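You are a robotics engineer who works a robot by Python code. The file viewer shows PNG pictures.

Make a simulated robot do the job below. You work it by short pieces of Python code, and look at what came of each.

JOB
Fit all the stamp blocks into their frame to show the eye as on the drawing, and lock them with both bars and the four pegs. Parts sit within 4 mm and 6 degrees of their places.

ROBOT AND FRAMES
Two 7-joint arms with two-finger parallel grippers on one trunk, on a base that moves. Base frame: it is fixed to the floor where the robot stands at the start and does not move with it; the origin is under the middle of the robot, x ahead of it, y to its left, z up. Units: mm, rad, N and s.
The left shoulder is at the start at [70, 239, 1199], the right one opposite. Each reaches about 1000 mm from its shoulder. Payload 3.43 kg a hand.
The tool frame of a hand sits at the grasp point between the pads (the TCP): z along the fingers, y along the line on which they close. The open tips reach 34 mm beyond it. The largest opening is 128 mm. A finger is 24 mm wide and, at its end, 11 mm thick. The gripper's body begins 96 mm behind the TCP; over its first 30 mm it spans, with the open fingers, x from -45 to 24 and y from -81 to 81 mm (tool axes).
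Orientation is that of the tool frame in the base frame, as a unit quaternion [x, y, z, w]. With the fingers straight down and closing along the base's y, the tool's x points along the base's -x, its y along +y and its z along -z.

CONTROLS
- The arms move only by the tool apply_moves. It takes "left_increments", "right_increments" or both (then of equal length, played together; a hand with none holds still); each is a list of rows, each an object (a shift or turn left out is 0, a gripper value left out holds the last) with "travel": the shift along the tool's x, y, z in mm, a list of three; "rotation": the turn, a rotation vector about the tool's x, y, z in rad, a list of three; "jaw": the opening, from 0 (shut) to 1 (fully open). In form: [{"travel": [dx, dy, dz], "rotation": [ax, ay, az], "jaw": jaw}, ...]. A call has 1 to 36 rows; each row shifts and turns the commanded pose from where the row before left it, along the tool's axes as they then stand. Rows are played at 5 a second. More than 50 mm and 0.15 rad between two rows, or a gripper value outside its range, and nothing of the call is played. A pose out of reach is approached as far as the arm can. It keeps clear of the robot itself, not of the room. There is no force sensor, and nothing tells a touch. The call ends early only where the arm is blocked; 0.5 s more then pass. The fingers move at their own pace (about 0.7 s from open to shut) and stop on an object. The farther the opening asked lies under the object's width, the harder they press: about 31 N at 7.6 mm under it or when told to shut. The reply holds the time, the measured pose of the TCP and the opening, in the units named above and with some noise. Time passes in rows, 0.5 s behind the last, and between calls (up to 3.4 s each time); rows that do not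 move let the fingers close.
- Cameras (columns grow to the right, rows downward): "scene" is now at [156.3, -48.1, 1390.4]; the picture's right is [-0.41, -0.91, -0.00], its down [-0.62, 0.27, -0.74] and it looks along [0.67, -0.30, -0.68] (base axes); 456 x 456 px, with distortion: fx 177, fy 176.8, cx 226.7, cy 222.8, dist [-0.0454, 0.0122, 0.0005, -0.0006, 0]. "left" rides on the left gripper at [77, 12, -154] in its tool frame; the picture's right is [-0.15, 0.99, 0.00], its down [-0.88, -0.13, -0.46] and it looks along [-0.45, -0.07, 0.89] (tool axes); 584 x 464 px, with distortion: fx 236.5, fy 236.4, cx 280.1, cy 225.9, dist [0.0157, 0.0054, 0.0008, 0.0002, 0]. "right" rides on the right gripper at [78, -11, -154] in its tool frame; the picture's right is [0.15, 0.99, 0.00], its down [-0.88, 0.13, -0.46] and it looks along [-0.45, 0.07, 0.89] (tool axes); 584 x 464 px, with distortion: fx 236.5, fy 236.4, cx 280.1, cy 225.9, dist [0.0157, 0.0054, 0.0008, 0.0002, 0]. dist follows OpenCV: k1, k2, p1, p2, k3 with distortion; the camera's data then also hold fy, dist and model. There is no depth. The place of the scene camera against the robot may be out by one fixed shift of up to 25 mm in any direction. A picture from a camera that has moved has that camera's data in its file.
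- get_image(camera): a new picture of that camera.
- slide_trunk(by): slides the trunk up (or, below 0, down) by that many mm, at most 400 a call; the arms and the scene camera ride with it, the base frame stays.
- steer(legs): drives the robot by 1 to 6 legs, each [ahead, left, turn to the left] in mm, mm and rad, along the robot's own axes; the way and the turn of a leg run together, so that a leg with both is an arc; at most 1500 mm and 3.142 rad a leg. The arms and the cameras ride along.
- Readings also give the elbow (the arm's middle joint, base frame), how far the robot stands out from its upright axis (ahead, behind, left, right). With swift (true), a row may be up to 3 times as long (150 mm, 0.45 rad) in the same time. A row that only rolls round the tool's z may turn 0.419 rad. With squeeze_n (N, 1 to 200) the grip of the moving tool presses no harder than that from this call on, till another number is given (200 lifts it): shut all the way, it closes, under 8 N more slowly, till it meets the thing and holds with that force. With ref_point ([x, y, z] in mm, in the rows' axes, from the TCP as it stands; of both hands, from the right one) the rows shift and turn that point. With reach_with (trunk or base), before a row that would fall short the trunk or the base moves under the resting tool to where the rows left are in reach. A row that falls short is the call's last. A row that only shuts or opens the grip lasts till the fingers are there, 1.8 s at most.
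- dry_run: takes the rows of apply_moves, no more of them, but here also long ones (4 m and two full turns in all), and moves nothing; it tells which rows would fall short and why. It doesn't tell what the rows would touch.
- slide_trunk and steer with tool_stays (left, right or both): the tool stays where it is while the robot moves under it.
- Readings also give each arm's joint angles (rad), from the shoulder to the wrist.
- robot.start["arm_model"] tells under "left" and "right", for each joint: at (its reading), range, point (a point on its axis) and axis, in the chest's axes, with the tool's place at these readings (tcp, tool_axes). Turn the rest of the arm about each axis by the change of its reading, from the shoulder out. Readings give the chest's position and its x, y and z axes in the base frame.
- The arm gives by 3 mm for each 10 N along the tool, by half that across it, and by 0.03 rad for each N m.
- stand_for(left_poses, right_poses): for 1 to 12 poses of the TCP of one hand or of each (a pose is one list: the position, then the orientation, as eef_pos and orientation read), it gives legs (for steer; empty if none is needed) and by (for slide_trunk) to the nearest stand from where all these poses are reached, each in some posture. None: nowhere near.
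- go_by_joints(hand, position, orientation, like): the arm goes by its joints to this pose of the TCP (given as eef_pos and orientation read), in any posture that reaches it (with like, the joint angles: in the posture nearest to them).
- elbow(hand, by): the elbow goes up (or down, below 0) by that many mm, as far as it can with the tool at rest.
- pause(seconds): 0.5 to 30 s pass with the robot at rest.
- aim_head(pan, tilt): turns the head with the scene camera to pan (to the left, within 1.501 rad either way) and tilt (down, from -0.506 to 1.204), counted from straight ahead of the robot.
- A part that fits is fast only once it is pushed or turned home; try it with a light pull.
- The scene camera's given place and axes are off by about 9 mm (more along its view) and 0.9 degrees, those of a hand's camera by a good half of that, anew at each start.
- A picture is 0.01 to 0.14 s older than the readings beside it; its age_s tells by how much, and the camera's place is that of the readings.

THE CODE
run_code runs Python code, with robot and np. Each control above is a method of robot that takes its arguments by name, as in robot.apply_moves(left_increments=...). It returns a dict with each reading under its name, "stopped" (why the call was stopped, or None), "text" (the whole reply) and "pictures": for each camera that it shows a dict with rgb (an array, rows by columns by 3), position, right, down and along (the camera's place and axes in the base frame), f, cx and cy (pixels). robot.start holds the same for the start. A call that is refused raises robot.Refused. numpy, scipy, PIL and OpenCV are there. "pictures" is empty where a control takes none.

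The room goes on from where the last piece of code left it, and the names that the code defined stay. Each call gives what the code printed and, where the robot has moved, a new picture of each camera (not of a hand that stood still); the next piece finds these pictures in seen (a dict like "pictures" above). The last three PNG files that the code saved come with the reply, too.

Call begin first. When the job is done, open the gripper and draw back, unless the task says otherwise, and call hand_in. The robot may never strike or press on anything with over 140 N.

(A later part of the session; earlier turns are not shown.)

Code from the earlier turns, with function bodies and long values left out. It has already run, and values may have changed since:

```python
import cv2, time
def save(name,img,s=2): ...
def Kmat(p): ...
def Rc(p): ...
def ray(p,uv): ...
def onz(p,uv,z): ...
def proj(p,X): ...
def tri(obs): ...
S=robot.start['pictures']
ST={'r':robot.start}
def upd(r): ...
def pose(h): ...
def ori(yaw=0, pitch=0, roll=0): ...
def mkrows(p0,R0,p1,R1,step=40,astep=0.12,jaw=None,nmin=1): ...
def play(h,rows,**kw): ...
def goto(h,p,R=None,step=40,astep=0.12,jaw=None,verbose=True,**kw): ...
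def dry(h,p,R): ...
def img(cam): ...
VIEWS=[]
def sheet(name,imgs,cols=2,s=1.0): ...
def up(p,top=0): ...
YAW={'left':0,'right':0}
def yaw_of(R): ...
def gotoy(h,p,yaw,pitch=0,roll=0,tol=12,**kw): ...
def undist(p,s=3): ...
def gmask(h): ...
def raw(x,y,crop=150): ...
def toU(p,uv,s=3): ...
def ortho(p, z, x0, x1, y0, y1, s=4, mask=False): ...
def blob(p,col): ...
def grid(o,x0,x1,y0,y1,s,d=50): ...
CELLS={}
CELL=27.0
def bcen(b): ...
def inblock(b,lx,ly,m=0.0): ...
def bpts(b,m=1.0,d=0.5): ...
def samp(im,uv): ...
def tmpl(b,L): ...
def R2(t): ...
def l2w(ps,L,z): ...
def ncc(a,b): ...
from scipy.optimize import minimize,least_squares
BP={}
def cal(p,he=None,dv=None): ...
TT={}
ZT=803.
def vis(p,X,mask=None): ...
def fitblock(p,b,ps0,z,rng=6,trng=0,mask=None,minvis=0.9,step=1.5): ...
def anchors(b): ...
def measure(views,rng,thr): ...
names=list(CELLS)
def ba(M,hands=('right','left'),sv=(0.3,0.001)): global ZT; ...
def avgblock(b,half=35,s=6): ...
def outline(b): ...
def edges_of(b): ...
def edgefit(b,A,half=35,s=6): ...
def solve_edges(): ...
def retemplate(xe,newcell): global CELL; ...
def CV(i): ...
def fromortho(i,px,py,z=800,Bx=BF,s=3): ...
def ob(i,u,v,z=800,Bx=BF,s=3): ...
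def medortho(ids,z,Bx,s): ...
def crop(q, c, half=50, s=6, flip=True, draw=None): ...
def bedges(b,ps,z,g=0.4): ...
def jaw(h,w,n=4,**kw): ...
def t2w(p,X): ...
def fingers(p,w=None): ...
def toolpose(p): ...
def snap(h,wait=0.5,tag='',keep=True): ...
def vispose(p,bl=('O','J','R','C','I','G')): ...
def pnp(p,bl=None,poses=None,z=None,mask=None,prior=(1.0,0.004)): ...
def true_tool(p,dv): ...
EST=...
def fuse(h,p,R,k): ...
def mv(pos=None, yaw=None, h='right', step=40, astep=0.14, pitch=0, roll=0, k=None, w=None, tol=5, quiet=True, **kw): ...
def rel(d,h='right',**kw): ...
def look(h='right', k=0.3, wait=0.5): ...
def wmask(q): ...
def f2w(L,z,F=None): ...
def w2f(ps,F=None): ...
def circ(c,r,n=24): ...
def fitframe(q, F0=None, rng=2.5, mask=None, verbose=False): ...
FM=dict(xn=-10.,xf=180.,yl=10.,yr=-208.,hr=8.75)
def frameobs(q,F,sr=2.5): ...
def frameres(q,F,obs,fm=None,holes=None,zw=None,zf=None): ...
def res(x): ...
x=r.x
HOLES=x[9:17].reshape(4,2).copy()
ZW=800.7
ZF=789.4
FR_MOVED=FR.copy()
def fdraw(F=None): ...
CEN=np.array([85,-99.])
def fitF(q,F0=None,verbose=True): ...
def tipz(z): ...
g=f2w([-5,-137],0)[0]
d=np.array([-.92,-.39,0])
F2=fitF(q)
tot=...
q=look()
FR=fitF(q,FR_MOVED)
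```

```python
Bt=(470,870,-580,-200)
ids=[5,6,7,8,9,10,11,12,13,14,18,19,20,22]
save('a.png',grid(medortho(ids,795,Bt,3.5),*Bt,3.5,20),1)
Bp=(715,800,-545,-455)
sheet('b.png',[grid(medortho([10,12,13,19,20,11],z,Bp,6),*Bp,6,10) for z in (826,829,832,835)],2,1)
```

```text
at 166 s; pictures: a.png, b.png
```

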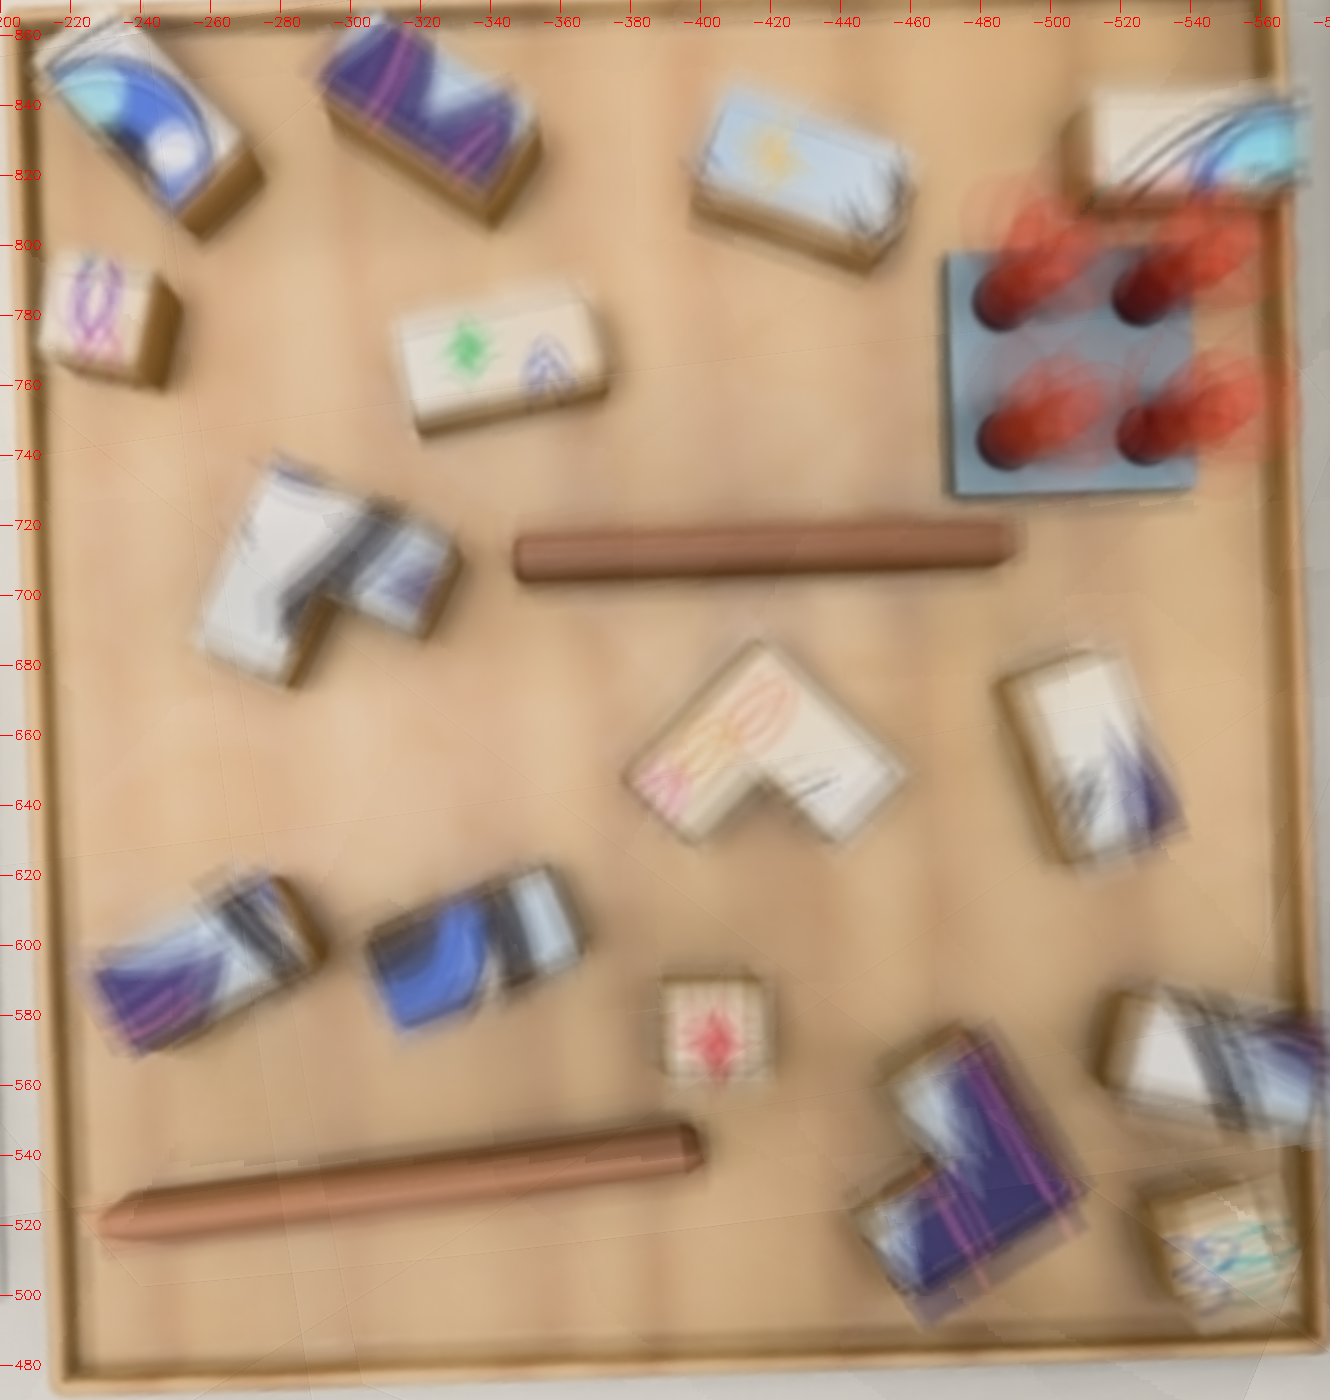

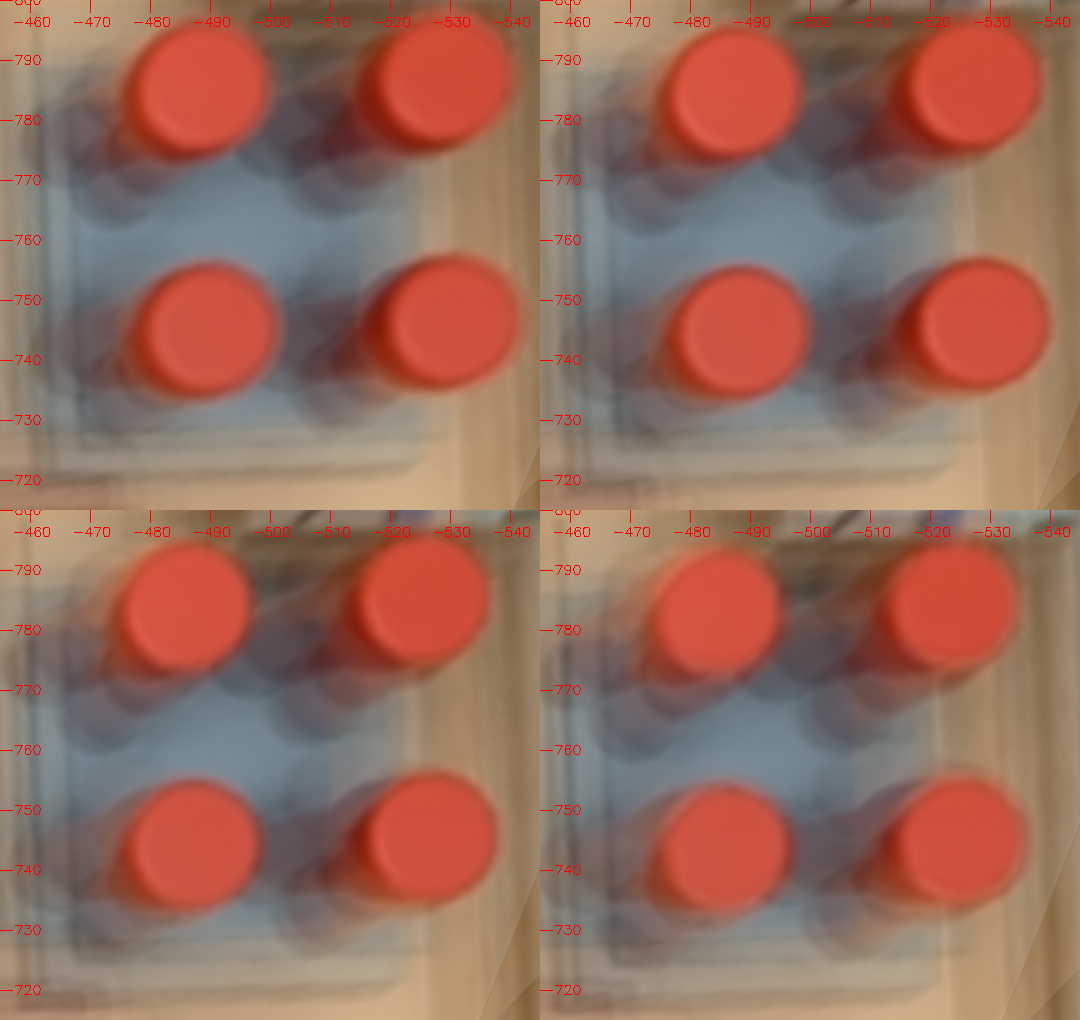

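```python
for b in names: print(b,BP[b])
qs=[[*BP[b][:2],836,*ori(-150).as_quat()] for b in ('L','K','Y','H','T','A')]+[[720,40,836,*ori(-90).as_quat()]]
print(robot.stand_for(right_poses=qs))
sc=S['scene']
for nm,uv,z in [('base tip',(685,1103),250),('leg L foot',(443,1145),0),('leg R foot',(906,883),0),('shelf',(385,1020),150)]: print(nm,onz(sc,np.array(uv)/3,z))
print(tri([(S['scene'],np.array([683,1103])/3),(S['right'],(420,125))]))
print(onz(S['right'],(431,165),0),onz(S['right'],(200,140),0))
print(ST['r']['text'])
save('a.png',np.concatenate([crop(CV(20),[760,-590,840],(100,110),4,draw=[np.array([[600,y,z],[900,y,z]]) for y,z in ((-590,850),)]),crop(CV(23),[760,-590,840],(100,110),4,draw=[np.array([[600,y,z],[900,y,z]]) for y,z in ((-590,850),)])],1),1)
```

```text
A [ 537.86  -466.377  212.046]
I [ 594.523 -262.712  118.252]
H [ 833.075 -324.144  147.628]
Y [ 815.309 -427.638   71.247]
N [ 567.754 -544.047  258.295]
J [ 599.73  -336.195  293.09 ]
O [ 698.108 -295.141  244.749]
M [ 653.733 -507.596  199.131]
K [ 832.699 -245.255  224.314]
C [ 647.927 -416.657  226.196]
L [ 823.401 -534.03   181.232]
G [ 765.103 -343.547  102.478]
R [ 577.079 -402.661  180.657]
P [ 775.4   -233.609   78.631]
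T [ 516.057 -543.137  195.408]
{'stopped': None, 'text': 'legs: [[225.0, 0.0, 0.0]]\nby: 0.0', 'legs': [[225.0, 0.0, 0.0]], 'by': 0.0, 'pictures': {}}
base tip [ 290.147 -116.446  250.   ]
leg L foot [451.209 337.551   0.   ]
leg R foot [ 505.542 -874.291    0.   ]
shelf [668.404 383.07  150.   ]
(array([263.515, -96.227, 530.61 ]), [array([-0.8, -1.4]), array([ 0.3, -2. ])])
[442.433 334.1     0.   ] [ 491.86  -883.994    0.   ]
time: 165.7
left_eef_pos: [481.2, 203.1, 1049.6]
left_orientation: [-0.002, 1.0, -0.003, 0.001]
left_gripper_width: 128.2
left_joint angles: [1.641, 0.805, -1.401, 2.197, -1.407, 1.714, -1.73]
left_elbow: [386.4, 526.1, 1230.8]
right_eef_pos: [640.3, -50.6, 900.9]
right_orientation: [0.707, 0.708, 0.0, -0.001]
right_gripper_width: 100.1
right_joint angles: [1.454, 0.342, -1.567, 1.534, -1.682, 1.525, -0.379]
right_elbow: [482.4, -350.9, 1158.6]
trunk travel left (down, up): [-686.0, 254.0]
robot x, y, heading: [-0.2, 0.5, 0.001]
stands out: [708.0, 299.0, 601.0, 419.0]
chest position: [6.3, 0.9, 1205.1]
chest axes: [[1.0, 0.0001, -0.0045], [-0.0001, 1.0, -0.0008], [0.0045, 0.0008, 1.0]]
head pan, tilt: [-0.349, 0.798]
at 166 s; pictures: scene, a.png
```

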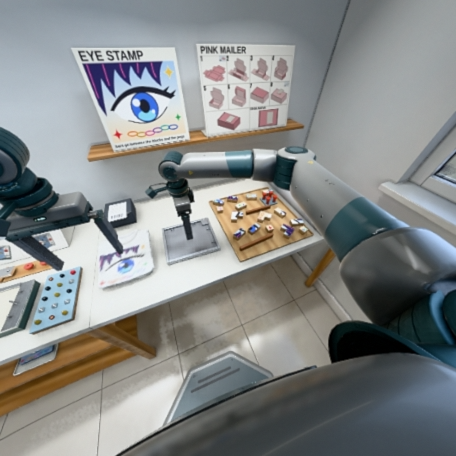

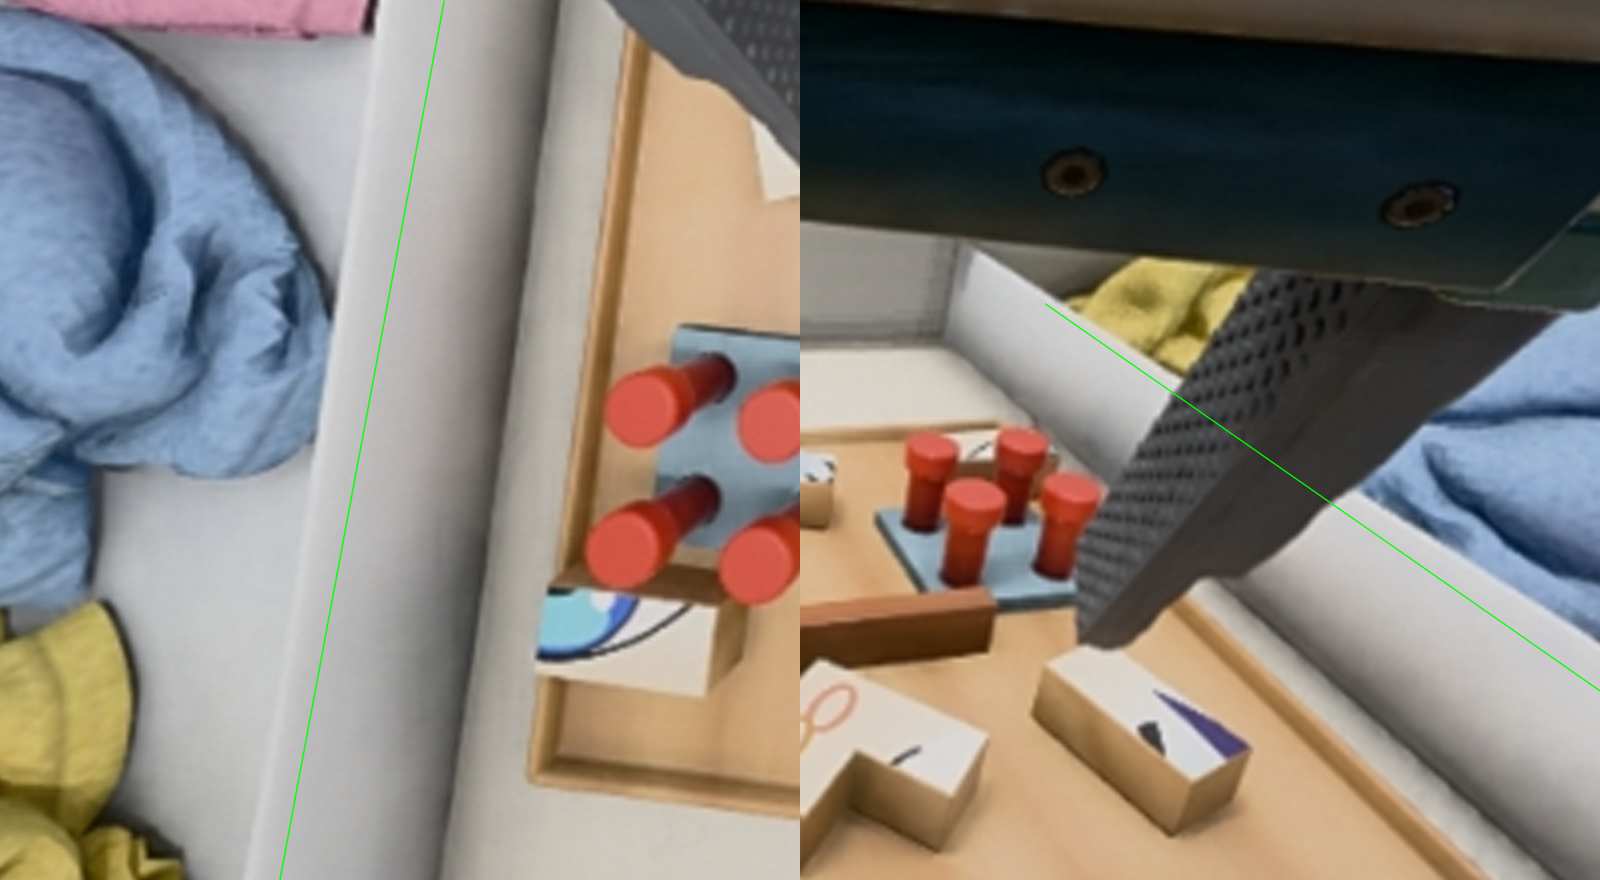

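```python
goto('left',[420,400,1120],ori(0))
mv([560,-230,980],-90,w=128)
r=upd(robot.steer(legs=[[130,0,0]])); print(r['text'])
upd(robot.pause(seconds=1))
EST['right']=list(pose('right')); EST['left']=list(pose('left'))
mv([660,-300,930],-90); q=look(k=.5)
for b in ('O','J','R','C','I','G','P','K','H'):
    ps,s=fitblock(q,b,BP[b],ZT,12,mask=q['mask'])
    if ps is not None: print(b,ps-BP[b],round(s,3))
```

```text
left at [ 418.9  398.6 1120. ] err [-1.1 -1.4  0. ] rot err [ 0.     0.229 -0.229] w 128.2
time: 172.1
left_eef_pos: [551.1, 399.4, 1120.2]
left_orientation: [0.002, 1.0, 0.002, -0.004]
left_gripper_width: 128.2
left_joint angles: [1.7, 1.281, -1.218, 2.206, -1.244, 1.929, -2.155]
left_elbow: [349.8, 640.2, 1227.4]
right_eef_pos: [691.4, -229.1, 980.5]
right_orientation: [0.71, 0.704, -0.002, 0.0]
right_gripper_width: 128.0
right_joint angles: [1.546, 0.799, -1.487, 1.96, -1.566, 1.639, -0.403]
right_elbow: [519.9, -525.5, 1193.7]
trunk travel left (down, up): [-681.0, 259.0]
robot x, y, heading: [127.8, -1.4, -0.003]
stands out: [642.0, 299.0, 720.0, 595.0]
chest position: [135.3, -0.3, 1199.3]
chest axes: [[1.0, 0.0, -0.0044], [0.0, 1.0, -0.0006], [0.0044, 0.0006, 1.0]]
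head pan, tilt: [-0.349, 0.798]
O [-0.153 -0.408  0.046] 0.996
J [-0.292 -0.387 -0.135] 0.983
R [-0.442 -0.426  0.19 ] 0.968
C [-0.406 -0.468 -0.149] 0.965
I [-0.154 -0.302 -0.031] 0.993
P [ 0.037 -0.355 -0.232] 0.979
K [ 0.118 -0.497 -0.127] 0.994
at 175 s; pictures: scene, right, left
```

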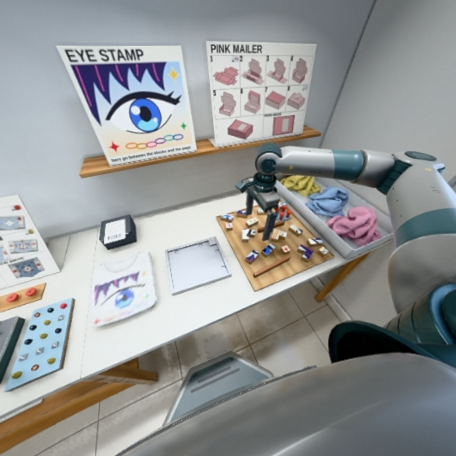

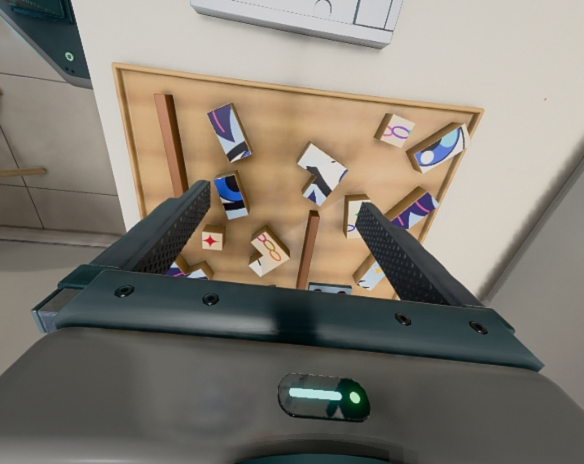

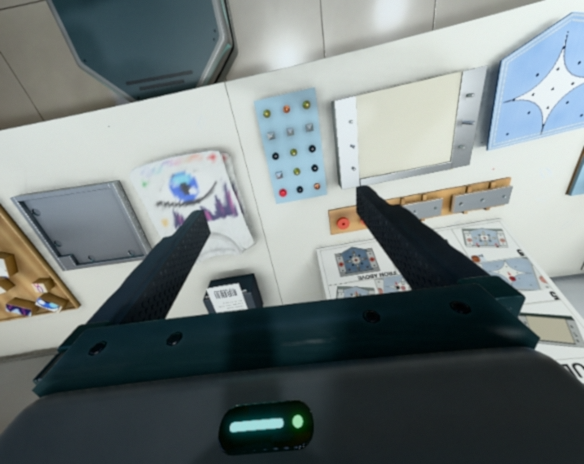

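```python
H_='right'; ZG=802.4; ZB=809.3; BW=27.2
def dens(poly,closed=True,d=1.0):
    poly=np.array(poly,float); n=len(poly); o=[]
    for i in range(n if closed else n-1):
        a,c=poly[i],poly[(i+1)%n]; k=max(2,int(np.linalg.norm(c-a)/d)); o.append(a+(c-a)*np.linspace(0,1,k)[:,None])
    return np.concatenate(o)
def bout(b,ps): return np.concatenate([dens(e[:,:2],False) for e in bedges(b,ps,0)])
OBS={'barS':dens([(705,-347),(715.5,-347),(719.5,-485),(709,-485)]),'barL':dens([(516,-236),(527,-235),(548.5,-399),(538,-400)])}
PEG=[np.array(c,float) for c in [(744,-487),(745,-527),(784,-486),(785,-526)]]
for i,c in enumerate(PEG): OBS['peg%d'%i]=circ(c,11.5,60)
INTRAY=set(names); PL={}
def rectdist(P_,c,yaw,hx,y0,y1):
    L=(P_-c)@R2(yaw); dx=np.abs(L[:,0])-hx; dy=np.maximum(y0-L[:,1],L[:,1]-y1)
    return np.where((dx<0)&(dy<0),np.maximum(dx,dy),np.hypot(dx.clip(0),dy.clip(0))).min()
def clearance(c,yaw,w,obs):
    o=[(min(rectdist(P_,c,yaw,12,w/2,w/2+11.5),rectdist(P_,c,yaw,12,-w/2-11.5,-w/2)),k) for k,P_ in obs.items()]
    return min(o) if o else (99,None)
def trayobs(b,left=None):
    o=dict(OBS); o.update({k:bout(k,BP[k]) for k in (INTRAY if left is None else left) if k!=b}); return o
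GRIP={'R':('y',(0,0),BW),'M':('y',(0,0),BW),'C':('x',(0,14),BW+28),'N':('y',(16,0),BW),'A':('y',(14,0),BW+28),'P':('x',(0,0),BW),'T':('x',(0,0),BW),'K':('y',(0,0),BW),'L':('y',(0,0),BW+28),'I':('y',(0,0),BW),'J':('y',(0,0),BW),'G':('x',(0,0),BW+28),'O':('y',(-14,0),BW+28),'H':('x',(0,0),BW),'Y':('y',(0,0),BW)}
def yaws(b):
    ax=GRIP[b][0]; out=[]
    for rl in ((0,-180) if ax=='y' else (-90,-270)):
        y=(BP[b][2]+rl+340)%360-340
        if -315<y<0: out.append((rl,y))
    return out
left=set(names)
for b in GRIP:
    ax,gp,w=GRIP[b]; c=l2w(BP[b],[gp],0)[0,:2]; ys=yaws(b)
    print(b,ys,clearance(c,ys[0][1],w+12,trayobs(b,left)),dry('right',[*c,836.4],ori(-90))[:60]); left.discard(b)
def nominal(b):
    v0,u0=bcen(b); return np.array([28*(5-v0)+0.2,-28*u0-0.2,0.])
def f2wp(ps,F=None):
    F=FR if F is None else F
    return np.r_[F[:2]+R2(F[2])@ps[:2],F[2]+ps[2]]
def occl(q,m,b,ps,z0,z1):
    v0,u0=bcen(b)
    for r_,c_ in CELLS[b]:
        L=np.array([[(v0-r_-i)*CELL,(u0-c_-j)*CELL] for i in (0,1) for j in (0,1)])
        uv=proj(q,np.r_[l2w(ps,L,z0),l2w(ps,L,z1)])
        if np.abs(uv).max()<3000: cv2.fillConvexPoly(m,cv2.convexHull(np.round(uv).astype(np.int32)),0)
    return m
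def reg(q,skip=(),update=False,verbose=True):
    # place of the frame as this picture sees it, from its edges and the blocks already in it
    global FR
    F0=FR.copy(); mb=q['mask']; m=mb.copy()
    for b in PL: occl(q,m,b,f2wp(PL[b]),ZF,ZB)
    qq=dict(q); qq['mask']=m; seen_={}
    for b in PL:
        ps,s=fitblock(q,b,f2wp(PL[b]),ZB,3 if b not in skip else 6,0 if b not in skip else 8,mask=mb,minvis=.75)
        if ps is not None and s>.8: seen_[b]=(ps,s)
    use=[b for b in seen_ if b not in skip]
    def full(x): return np.r_[F0[:2]+R2(F0[2])@CEN+x[:2]-R2(F0[2]+x[2])@CEN,F0[2]+x[2]]
    cam=q['position']
    def atz(ps,dz): return np.r_[cam[:2]+(ps[:2]-cam[:2])*(cam[2]-ZB-dz)/(cam[2]-ZB),ps[2]]
    F=F0
    for sr in (3.5,1.5):
        o=frameobs(qq,F,sr)
        def res(x):
            r=[x/[2,2,.25,.5]]
            if o: r.append(frameres(q,full(x),o,zw=ZW+x[3],zf=ZF+x[3])/.35)
            for b in use: r.append((w2f(atz(seen_[b][0],x[3]),full(x))-PL[b])[:2]/(.5 if update else .25))
            return np.concatenate(r)
        r=least_squares(res,np.zeros(4),loss='soft_l1' if sr>2 else 'cauchy'); F=full(r.x)
    FR=F
    if verbose: print(' reg',r.x.round(2),'edges',len(o),''.join(sorted({str(k[0]) for k in o})),'blocks',''.join(use),'FR',FR.round(2))
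    out={b:w2f(atz(ps,r.x[3])) for b,(ps,s) in seen_.items()}
    for b in out:
        if update or b in skip: PL[b]=out[b]
    return out
def report(bs=None): print('  '.join('%s(%.1f,%.1f,%.1f)'%(b,*(PL[b]-nominal(b))) for b in (bs or PL)))
HELD={}
def toolyaw(): return YAW[H_]+((yaw_of(EST[H_][1])-YAW[H_]+180)%360-180)
def inhand(q,b):
    z=q['tp'][2]-34+HELD['dz']; y=toolyaw(); ps0=np.r_[q['tp'][:2]+R2(y)@HELD['rel'][:2],y+HELD['rel'][2]]
    ps,s=fitblock(q,b,ps0,z,3,4,mask=q['mask'],minvis=.4)
    tip=t2w(q,[0,0,34-HELD['dz']])[:2]
    rl=np.r_[(ps[:2]-tip)@R2(y),ps[2]-y]; print(' in hand',(rl-HELD['rel']).round(2),'score %.3f'%s)
    if s>.8: HELD['rel']=rl
    occl(q,q['mask'],b,ps,z-20,z); return ps,z,s
def rise(z=862):
    if EST[H_][0][2]<tipz(z)-1: mv([*EST[H_][0][:2],tipz(z)],step=20)
def pick(b,opt=0,extra=12,zh=822):
    ax,gp,w=GRIP[b]; rl,y=yaws(b)[opt]; rise(850)
    c=l2w(BP[b],[gp],0)[0,:2]
    mv([*c,tipz(855)],y,w=w+extra+(14 if zh>835 or c[1]>-470 else 0)); mv([*c,tipz(zh)],y,step=20)
    q=look(); ps,s=fitblock(q,b,BP[b],ZT,3,4,mask=q['mask'],minvis=.5); print(b,'seen off by',(ps-BP[b]).round(2),'score %.3f'%s)
    assert s>.85 and np.abs(ps-BP[b]).max()<6
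    y+=ps[2]-BP[b][2]; c=l2w(ps,[gp],0)[0,:2]
    mv([*c,tipz(zh)],y,w=w+extra,k=0); e=mv([*c,tipz(ZG)],step=6,k=0)
    wd=jaw(H_,0,1,squeeze_n=15); print(' grip',wd,'lag',e.round(1)); assert abs(wd-w)<3
    HELD.clear(); HELD.update(b=b,dz=ZT-ZG,rel=np.r_[-(np.array(gp)@R2(rl)),-rl],rl=rl,w=w); INTRAY.discard(b)
    mv([*c,tipz(ZG+12)],step=5,k=0); rise()
    q=look(); ps,z,s=inhand(q,b)
    return crop(q,np.r_[ps[:2],z],(70,60),5,draw=bedges(b,ps,z))
def toolfor(pl):
    ps=f2wp(np.array(pl,float)); y=ps[2]-HELD['rel'][2]
    y=HELD['rl']+((y-HELD['rl']+180)%360-180)
    return ps[:2]-R2(y)@HELD['rel'][:2],y
def drawall(q,extra=()):
    d=fdraw()
    for b in PL: d+=[(e,(255,255,0)) for e in bedges(b,f2wp(PL[b]),ZB)]
    return d+list(extra)
def hover(b,off):
    pl=nominal(b)+np.r_[off,0]; c,y=toolfor(pl)
    mv([*c,tipz(862)],y); mv([*c,tipz(830)],y,step=15)
    q=look(); ps,z,s=inhand(q,b); reg(q)
    c,y=toolfor(pl); mv([*c,tipz(830)],y,k=0)
    return crop(q,f2w(pl[:2],ZB)[0],(110,90),4,draw=drawall(q,[(e,(255,0,255)) for e in bedges(b,f2wp(pl),ZB)]))
def setdown(b,offs):
    zt=ZB-HELD['dz']
    c,y=toolfor(nominal(b)+np.r_[offs[0],0]); e=mv([*c,tipz(zt+1.2)],y,step=5,k=0); print(' down lag',e.round(1))
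    assert e[2]<2.2,'blocked on the way down'
    for o in offs[1:]:
        c,y=toolfor(nominal(b)+np.r_[o,0]); e=mv([*c,tipz(zt+1.2)],y,step=2,k=0); print(' slide lag',e.round(1))
    mv([*c,tipz(zt-.1)],step=1,k=0)
    jaw(H_,HELD['w']+4,2); PL[b]=nominal(b)+np.r_[offs[-1],0]; HELD.clear()
    mv([*c,tipz(zt+10)],step=4,k=0); mv([*c,tipz(832)],step=15,w=90,k=0)
    q=look(); reg(q,skip=(b,)); report([b])
    return crop(q,f2w(PL[b][:2],ZB)[0],(110,90),4,draw=drawall(q))
FR=FR_MOVED.copy()
```

```text
R [(0, np.float64(-179.34318025403968))] (np.float64(9.954373421779247), 'J') every row is in reach
M [(0, np.float64(-160.86866791268744))] (np.float64(19.233419157617902), 'C') every row is in reach
C [(-90, np.float64(-223.80371776485572)), (-270, np.float64(-43.80371776485572))] (np.float64(8.696484320967503), 'barS') every row is in reach
N [(0, np.float64(-101.70537412929775)), (-180, np.float64(-281.70537412929775))] (np.float64(1.0462198504781313), 'T') every row is in reach
A [(0, np.float64(-147.9539071672417))] (np.float64(15.90163376664352), 'T') every row is in reach
P [(-90, np.float64(-11.369361780486031)), (-270, np.float64(-191.36936178048603))] (np.float64(19.86277644544385), 'K') every row is in reach
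T [(-90, np.float64(-254.59165422562597)), (-270, np.float64(-74.59165422562597))] (np.float64(123.40015767220974), 'barL') every row is in reach
K [(0, np.float64(-135.68603758520237))] (np.float64(19.64242099768804), 'H') every row is in reach
L [(0, np.float64(-178.76752904011323))] (np.float64(15.129403441471148), 'peg2') every row is in reach
I [(0, np.float64(-241.74766585086866)), (-180, np.float64(-61.74766585086866))] (np.float64(27.293186499557365), 'J') every row is in reach
J [(0, np.float64(-66.91024607214104)), (-180, np.float64(-246.91024607214104))] (np.float64(25.777718200273274), 'barL') every row is in reach
G [(-270, np.float64(-167.52195639802164))] (np.float64(16.556929137701115), 'O') every row is in reach
O [(0, np.float64(-115.25057397152602)), (-180, np.float64(-295.250573971526))] (np.float64(41.484652713877196), 'barS') every row is in reach
H [(-90, np.float64(-302.37167752728146)), (-270, np.float64(-122.37167752728149))] (np.float64(56.787571116378004), 'Y') every row is in reach
Y [(0, np.float64(-288.7528714982141)), (-180, np.float64(-108.75287149821412))] (np.float64(42.551177447575625), 'peg2') every row is in reach
at 175 s; pictures: scene
```

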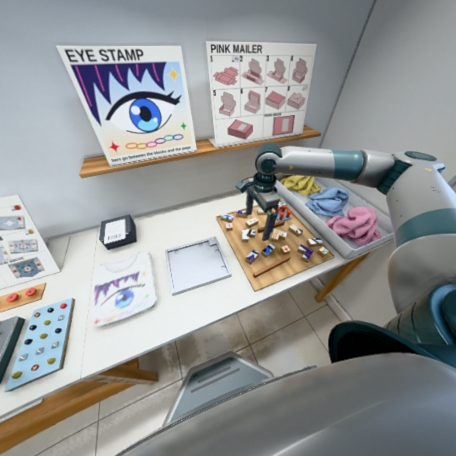

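```python
a=pick('R'); b_=hover('R',(3,-3))
sheet('a.png',[a,b_],2,1)
```

```text
R seen off by [-0.77 -0.58 -0.07] score 0.949
 grip 26.8 lag [-1.9  0.9 -1.1]
 in hand [-0.81 -0.24  0.02] score 0.659
 in hand [-0.34 -0.44 -1.04] score 0.617
 reg [-1.05 -1.08  0.16  0.29] edges 5 2ylyr blocks  FR [565.16  46.76  -0.34]
at 194 s; pictures: scene, right, a.png
```

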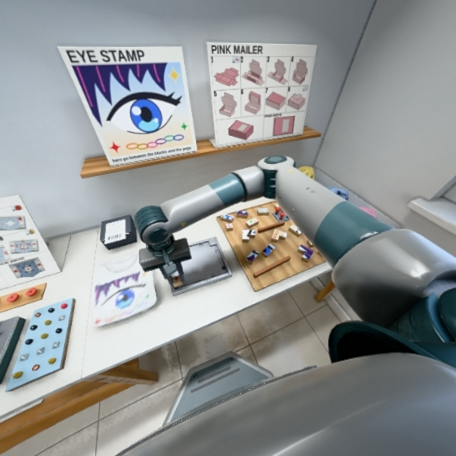

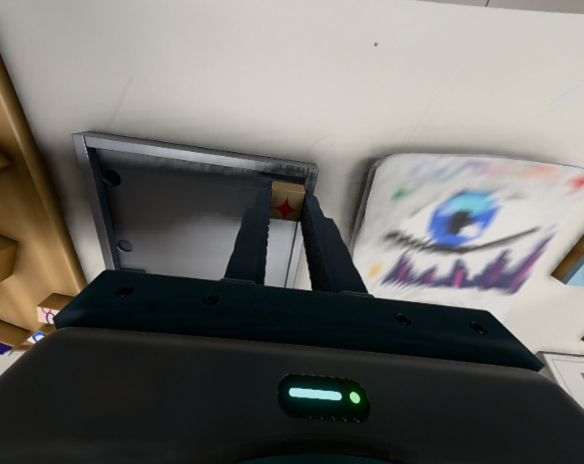

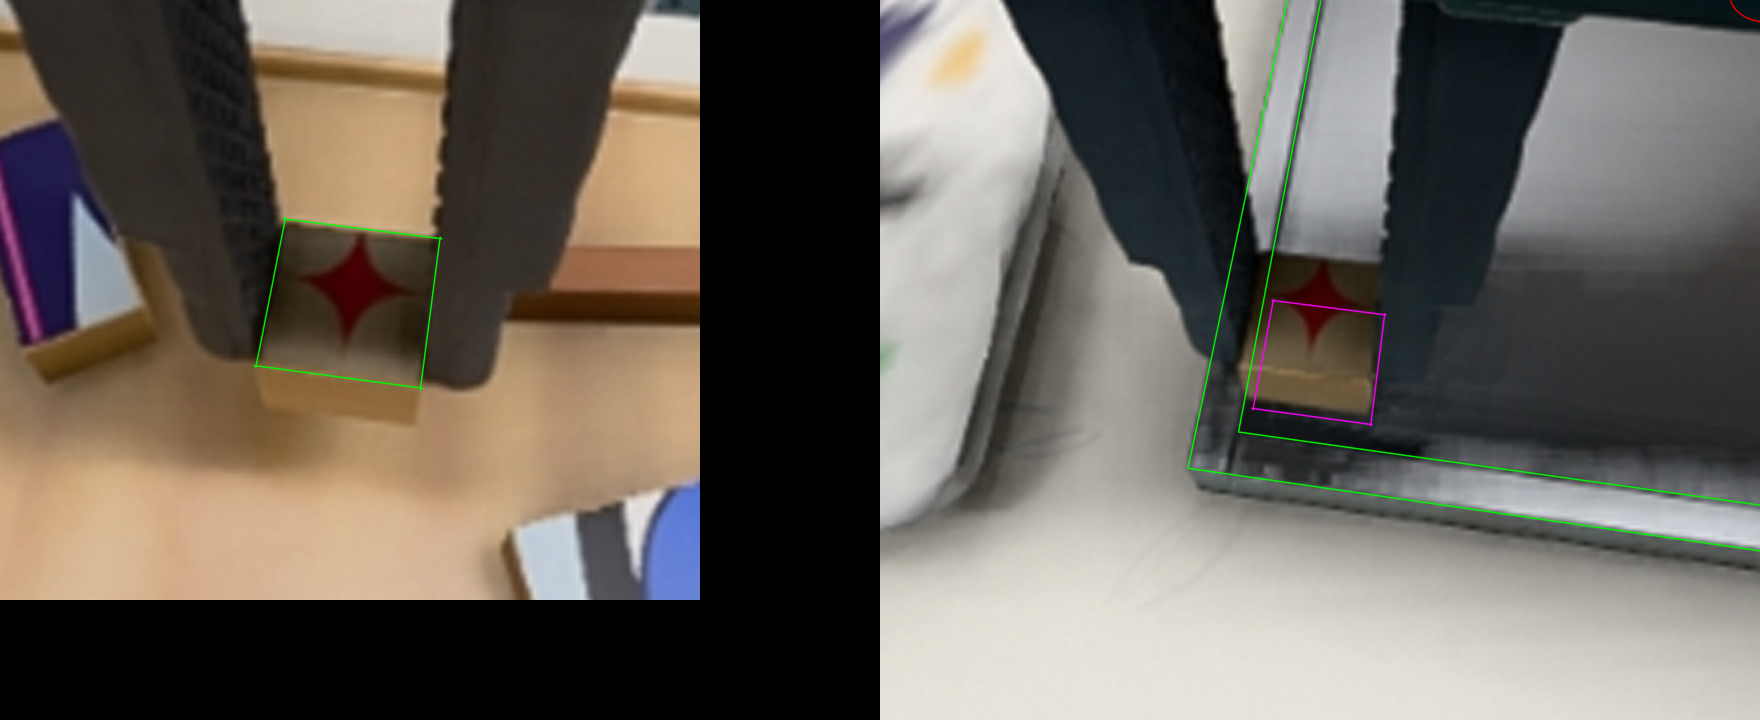

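```python
def fitblock(p,b,ps0,z,rng=6,trng=0,mask=None,minvis=0.9,step=1.5):
    L,T=TT[b]; imf=np.log(p['rgb'].astype(np.float32)+12); ps0=np.array(ps0,float)
    ok=vis(p,l2w(ps0,L,z),mask)
    if ok.mean()<minvis: return None,0
    def mk(L,T):
        x,y=(L/20).T; Q=np.linalg.qr(np.c_[np.ones(len(L)),x,y,x*x,x*y,y*y])[0]
        A=np.log(T+12); A=A-Q@(Q.T@A); A=A/np.sqrt((A*A).sum())
        def f(ps):
            B=samp(imf,proj(p,l2w(np.array(ps),L,z))); B=B-Q@(Q.T@B); return -(A*B).sum()/np.sqrt((B*B).sum()+1e-9)
        return f
    f=mk(L[ok],T[ok]); fs=mk(L[ok][::5],T[ok][::5])
    g=np.arange(-rng,rng+.01,step); ts=np.arange(-trng,trng+.01,4) if trng else [0]
    x0=min([ps0+[dx,dy,dt] for dx in g for dy in g for dt in ts],key=fs)
    r=minimize(f,x0,method='Nelder-Mead',options={'initial_simplex':np.r_[[x0],x0+np.diag([.7,.7,2])],'xatol':.02,'fatol':1e-5})
    return r.x,-r.fun
q=look(); inhand(q,'R')
a=setdown('R',[(3,-3),(0.3,-0.3)])
c=f2w([60,-60],0)[0,:2]; mv([*c,tipz(850)],0,w=110); q=look(); reg(q,update=True); report()
sheet('a.png',[a,crop(q,f2w([70,-85],ZB)[0],(140,110),4,draw=drawall(q))],2,.9)
```

```text
in hand [-0.93 -0.31  0.2 ] score 0.939
 down lag [0.2 0.6 3.9]
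Traceback (most recent call last):
  File "code42", line 18, in <module>
    a=setdown('R',[(3,-3),(0.3,-0.3)])
  File "code40", line 114, in setdown
    assert e[2]<2.2,'blocked on the way down'
           ^^^^^^^^
AssertionError: blocked on the way down
at 196 s; pictures: scene, right
```

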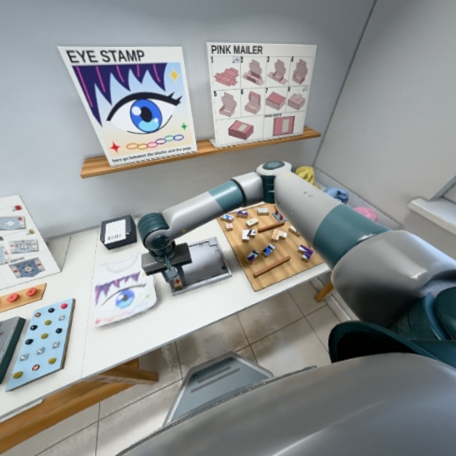

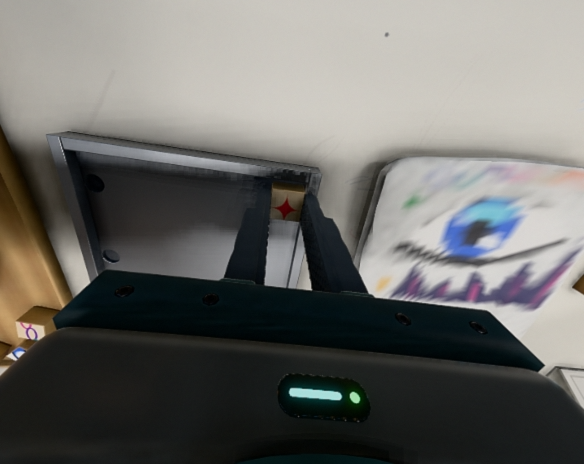

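```python
print(EST['right'][0],ST['r']['right_eef_pos'],ST['r']['chest position'],ST['r']['right_joint angles'])
p=snap('right'); print(p['ep'],p['tp'],np.degrees((p['tR']*EST['right'][1].inv()).as_rotvec()),p['w'],p['chest'])
for v in VIEWS[-6:]: print(v['ep'],v['tp'],v['chest'])
q=cal(p); q['mask']=wmask(q); inhand(q,'R')
save('a.png',crop(q,f2w([14,-40],ZB)[0],(110,70),7,draw=fdraw()+fingers(q)),1)
```

```text
[583.194  29.762 838.161] [583.4, 30.4, 842.1] [132.8, 2.2, 1202.8] [1.381, 0.229, -1.712, 1.979, -1.82, 1.478, -1.358]
[583.6  30.4 842. ] [584.08   30.354 842.008] [-0.064 -0.129  0.146] 26.8 [132.7, 2.2, 1202.6]
[ 660.1 -300.9  928.4] [ 660.806 -300.345  929.526] [133.2, 0.3, 1199.4]
[ 577.8 -401.4  854.9] [ 577.607 -402.185  855.355] [133.1, -0.9, 1203.0]
[ 574.7 -401.7  896.2] [ 576.291 -402.791  895.757] [133.0, -1.0, 1203.0]
[583.8  29.9 863.1] [583.934  30.42  863.411] [133.1, 2.3, 1202.6]
[582.4  28.4 863.2] [582.123  29.146 864.057] [133.1, 2.3, 1202.6]
[583.6  30.4 842. ] [584.08   30.354 842.008] [132.7, 2.2, 1202.6]
 in hand [ 0.25 -0.02  0.19] score 0.967
at 196 s; pictures: scene, a.png
```

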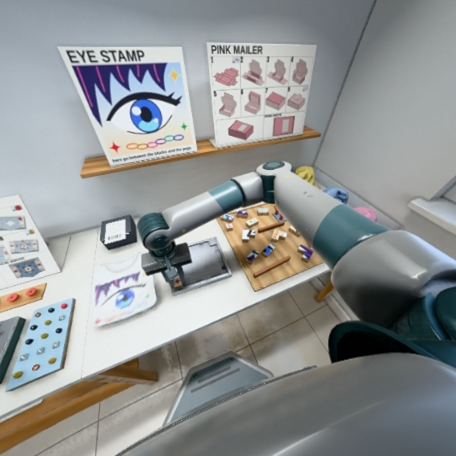

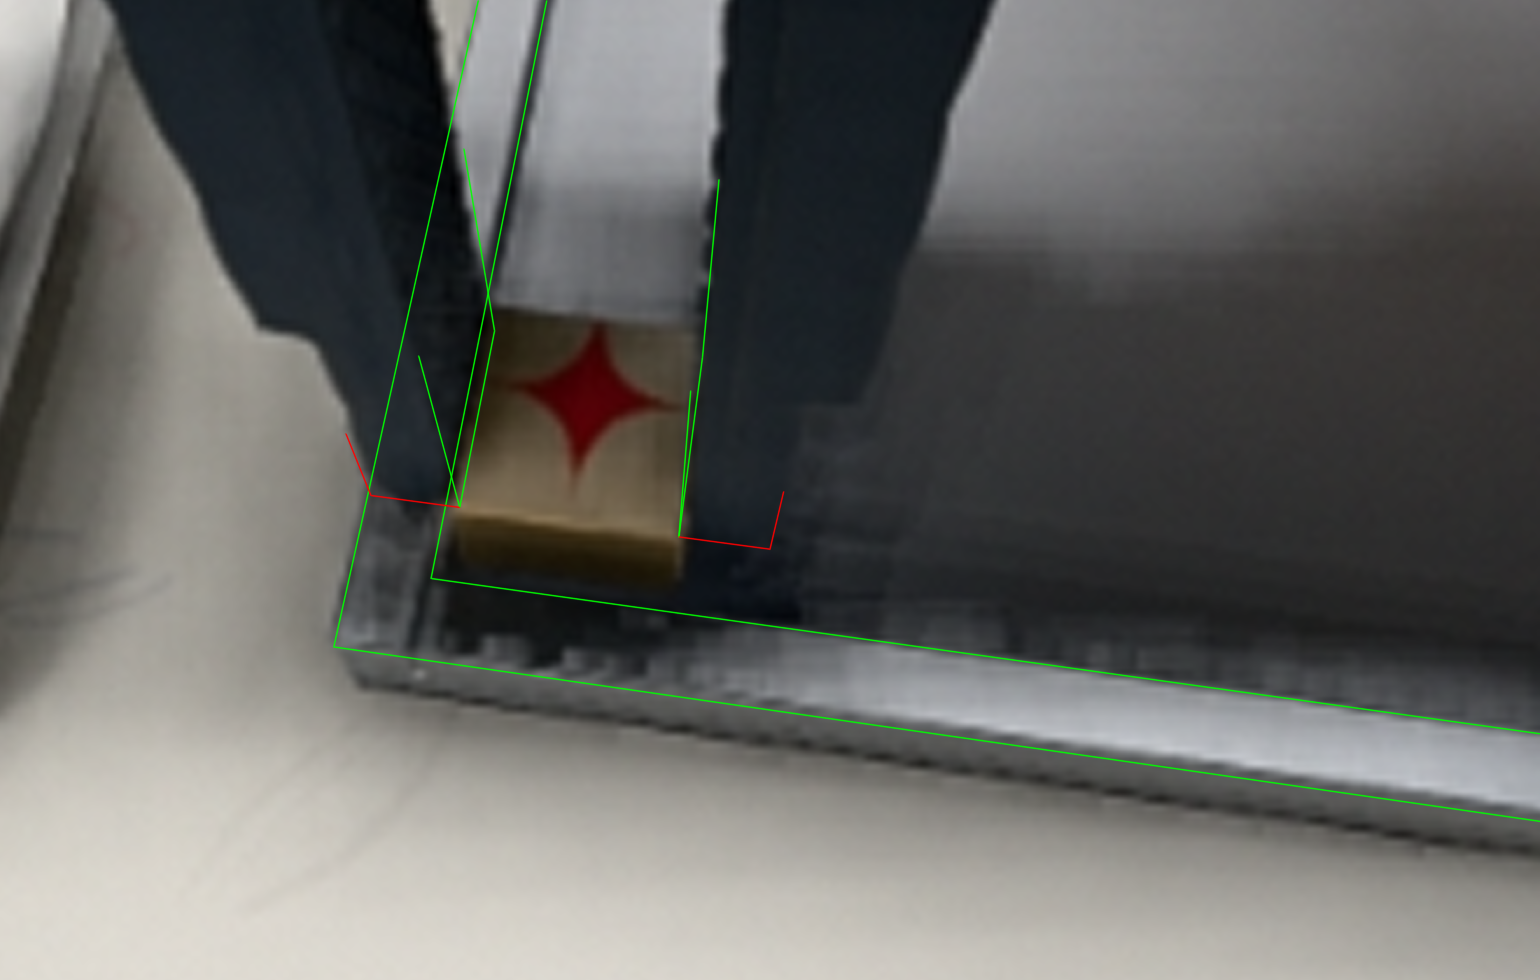

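```python
print(rel([0,0,10],step=4,k=0))
print(rel([30,-30,0],step=10,k=0))
for i in range(6):
    e=rel([0,0,-2],step=2,k=0); print(round(EST['right'][0][2]-34,1),e.round(1),ST['r']['chest position'])
    if e[2]>1.8: break
```

```text
[0.106 0.238 0.839]
[0.206 0.038 1.839]
812.2 [-0.5  1.  -0.1] [133.2, 2.1, 1202.6]
810.2 [-1.3  0.4  0.9] [133.2, 2.2, 1202.6]
808.2 [1.1 0.5 0.6] [133.2, 2.2, 1202.6]
806.2 [0.2 0.8 1.8] [133.0, 2.2, 1202.6]
at 201 s; pictures: scene, right
```

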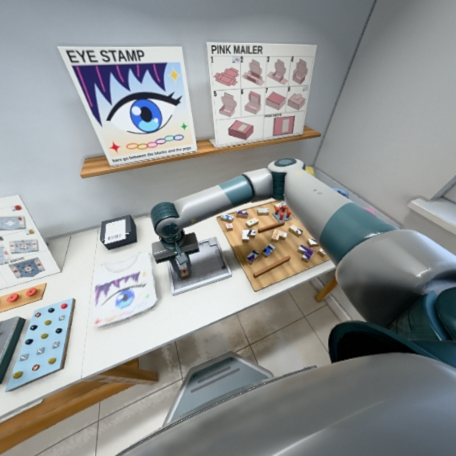

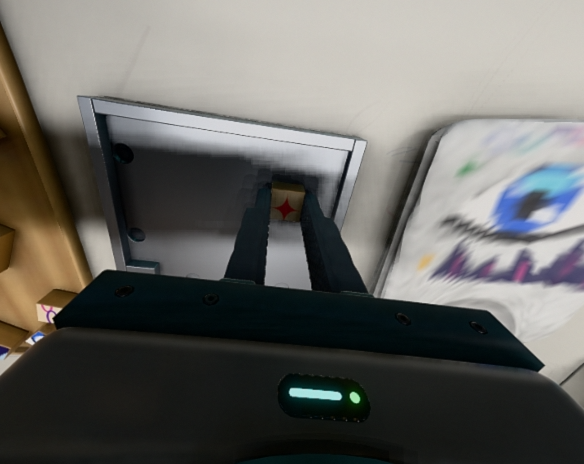

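```python
rel([0,0,1.5],step=2,k=0); c=EST['right'][0][:2].copy()
q=look(k=0); psR,z,s=inhand(q,'R')
jaw('right',34,2); HELD.clear(); mv([*c,tipz(840)],step=8,w=110,k=0)
QS=[look()]
for pos,y in [((c[0]+80,c[1]-30),0),((c[0]+20,c[1]-60),-90),((c[0]+30,c[1]-20),-180)]:
    mv([*pos,tipz(850)],y); QS.append(look())
mv([*c,tipz(850)],-90); QS.append(look())
obs=[]
for q in QS:
    ps,s=fitblock(q,'R',psR,812,6,4,mask=q['mask']); print(ps,s); 
    if ps is not None: obs.append((q,proj(q,np.r_[ps[:2],812])))
X,e=tri(obs); print(X,e)
ims=[crop(q,X,(50,45),7,draw=fdraw()+bedges('R',np.r_[X[:2],psR[2]],X[2])+[(e,(255,0,0)) for e in bedges('R',np.r_[X[:2],psR[2]],X[2]-20)]) for q in QS[:4]]
sheet('a.png',ims,2,1)
```

```text
in hand [-0.1  -0.02 -0.34] score 0.965
[613.018  -0.619  -0.721] 0.9857759626293902
[612.278  -0.079  -0.413] 0.9830812707213316
[612.367  -0.096  -0.313] 0.9850261924904201
[611.6     0.179  -0.581] 0.9875768576263386
[612.165  -0.325   0.025] 0.9821108974361077
[612.312  -0.166 813.18 ] [array([ 0.6, -0.2]), array([0.2, 0. ]), array([-0.1,  0.2]), array([ 0.3, -0.1]), array([0.2, 0.2])]
at 217 s; pictures: scene, right, a.png
```

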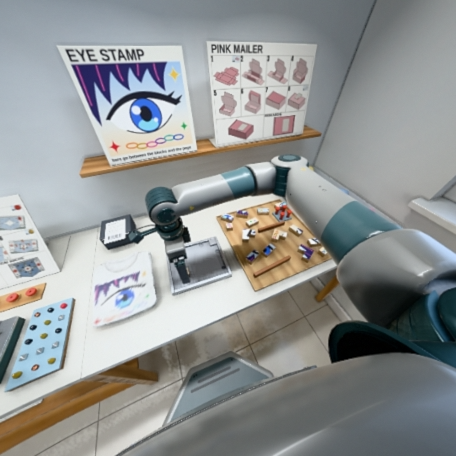

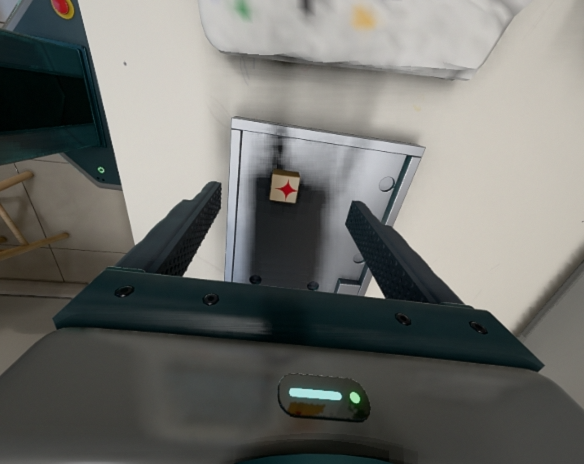

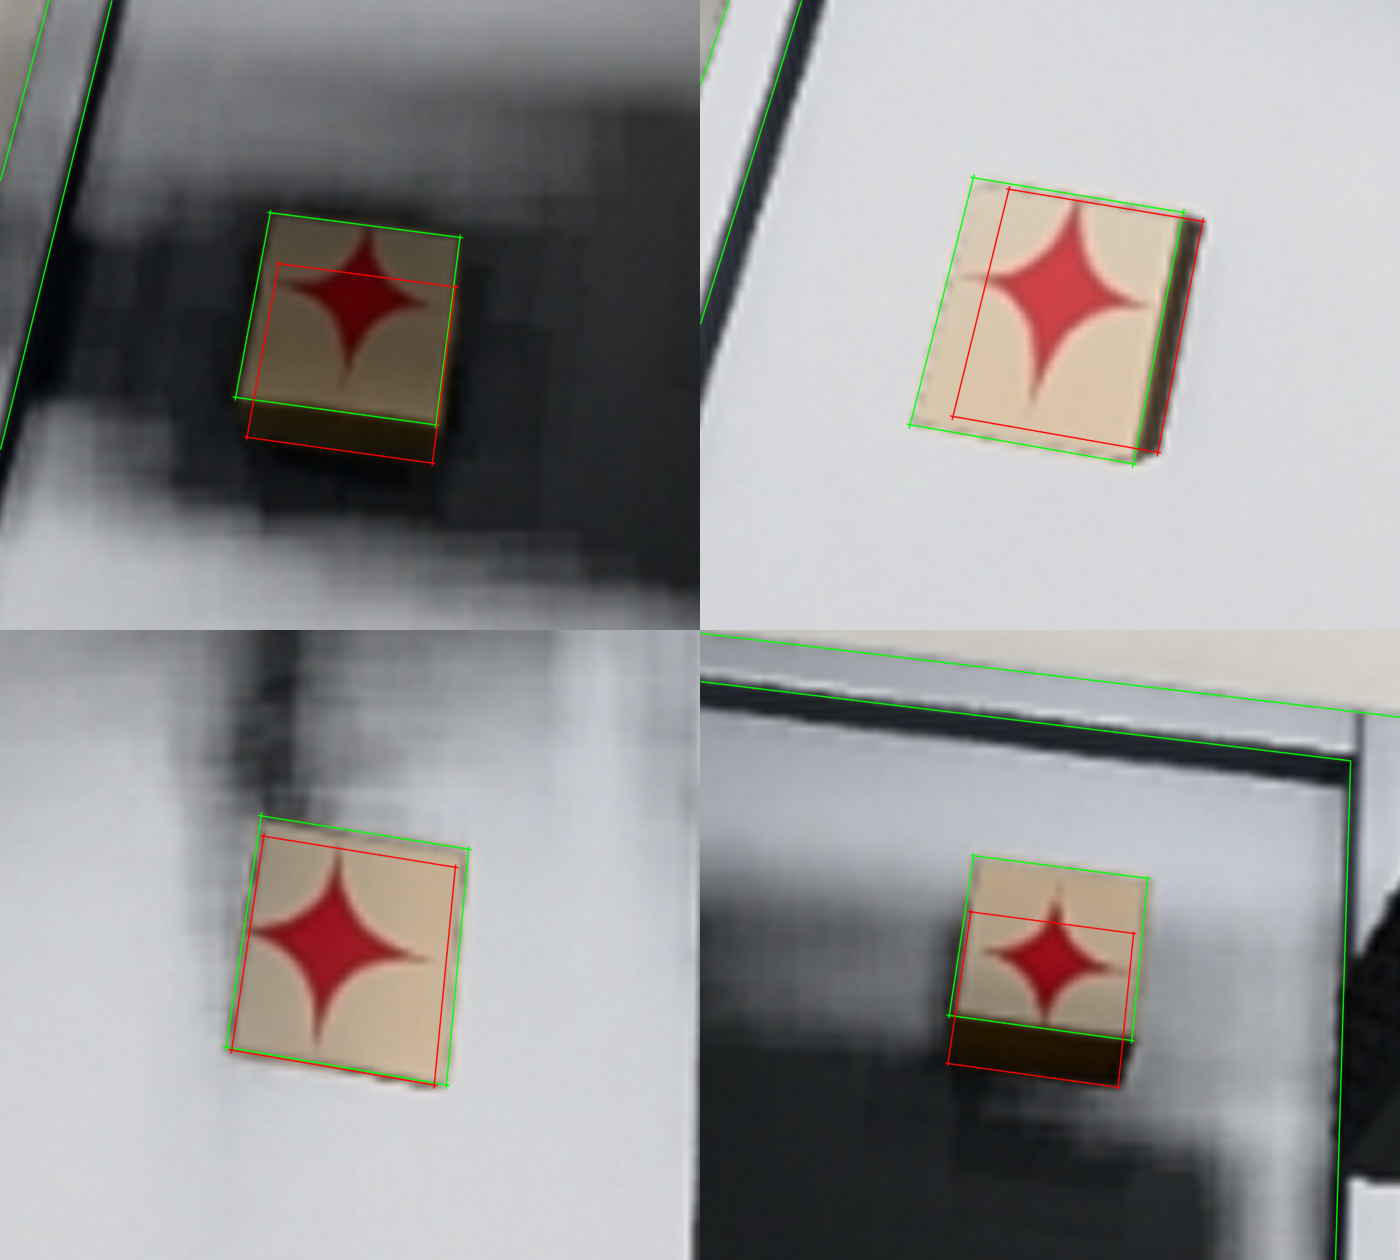

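```python
for q in QS:
    qq=dict(q); qq['mask']=occl(q,q['mask'].copy(),'R',psR,789,814)
    F0=FR.copy(); o=frameobs(qq,F0,3.5)
    def full(x): return np.r_[F0[:2]+R2(F0[2])@CEN+x[:2]-R2(F0[2]+x[2])@CEN,F0[2]+x[2]]
    r=least_squares(lambda x:np.r_[frameres(q,full(x),o,zw=ZW+x[3],zf=ZF+x[4])/.25,x/[3,3,.5,5,5]],np.zeros(5),loss='soft_l1')
    print(len(o),''.join(sorted({str(k[0]) for k in o})),r.x,full(r.x))
mv([640,-40,tipz(850)],-20); mv([650,-30,tipz(835)],-20,pitch=35); q=look()
save('a.png',crop(q,f2w([85,-90],ZF)[0],(190,100),4,draw=fdraw()+bedges('R',np.r_[X[:2],psR[2]],X[2])+[(e,(255,0,0)) for e in bedges('R',np.r_[X[:2],psR[2]],X[2]-20)]),1)
save('b.png',crop(q,f2w([85,-90],ZF)[0],(190,100),4),1)
QL=q
```

```text
18 01ylyr [-1.17   0.204 -0.286 -0.712  1.619] [564.488  47.386  -0.629]
30 013xnylyr [-0.696  0.705 -0.067 -0.1    0.548] [564.582  47.566  -0.41 ]
32 02xfxnyl [-0.802  1.048 -0.037  0.185  0.73 ] [564.423  47.865  -0.38 ]
38 01xfxnylyr [-0.959  1.241 -0.105 -0.952 -0.584] [564.384  48.157  -0.448]
17 0xfxn [-0.758  1.611  0.299 -0.29   0.854] [563.886  47.932  -0.045]
at 221 s; pictures: scene, right, a.png, b.png
```

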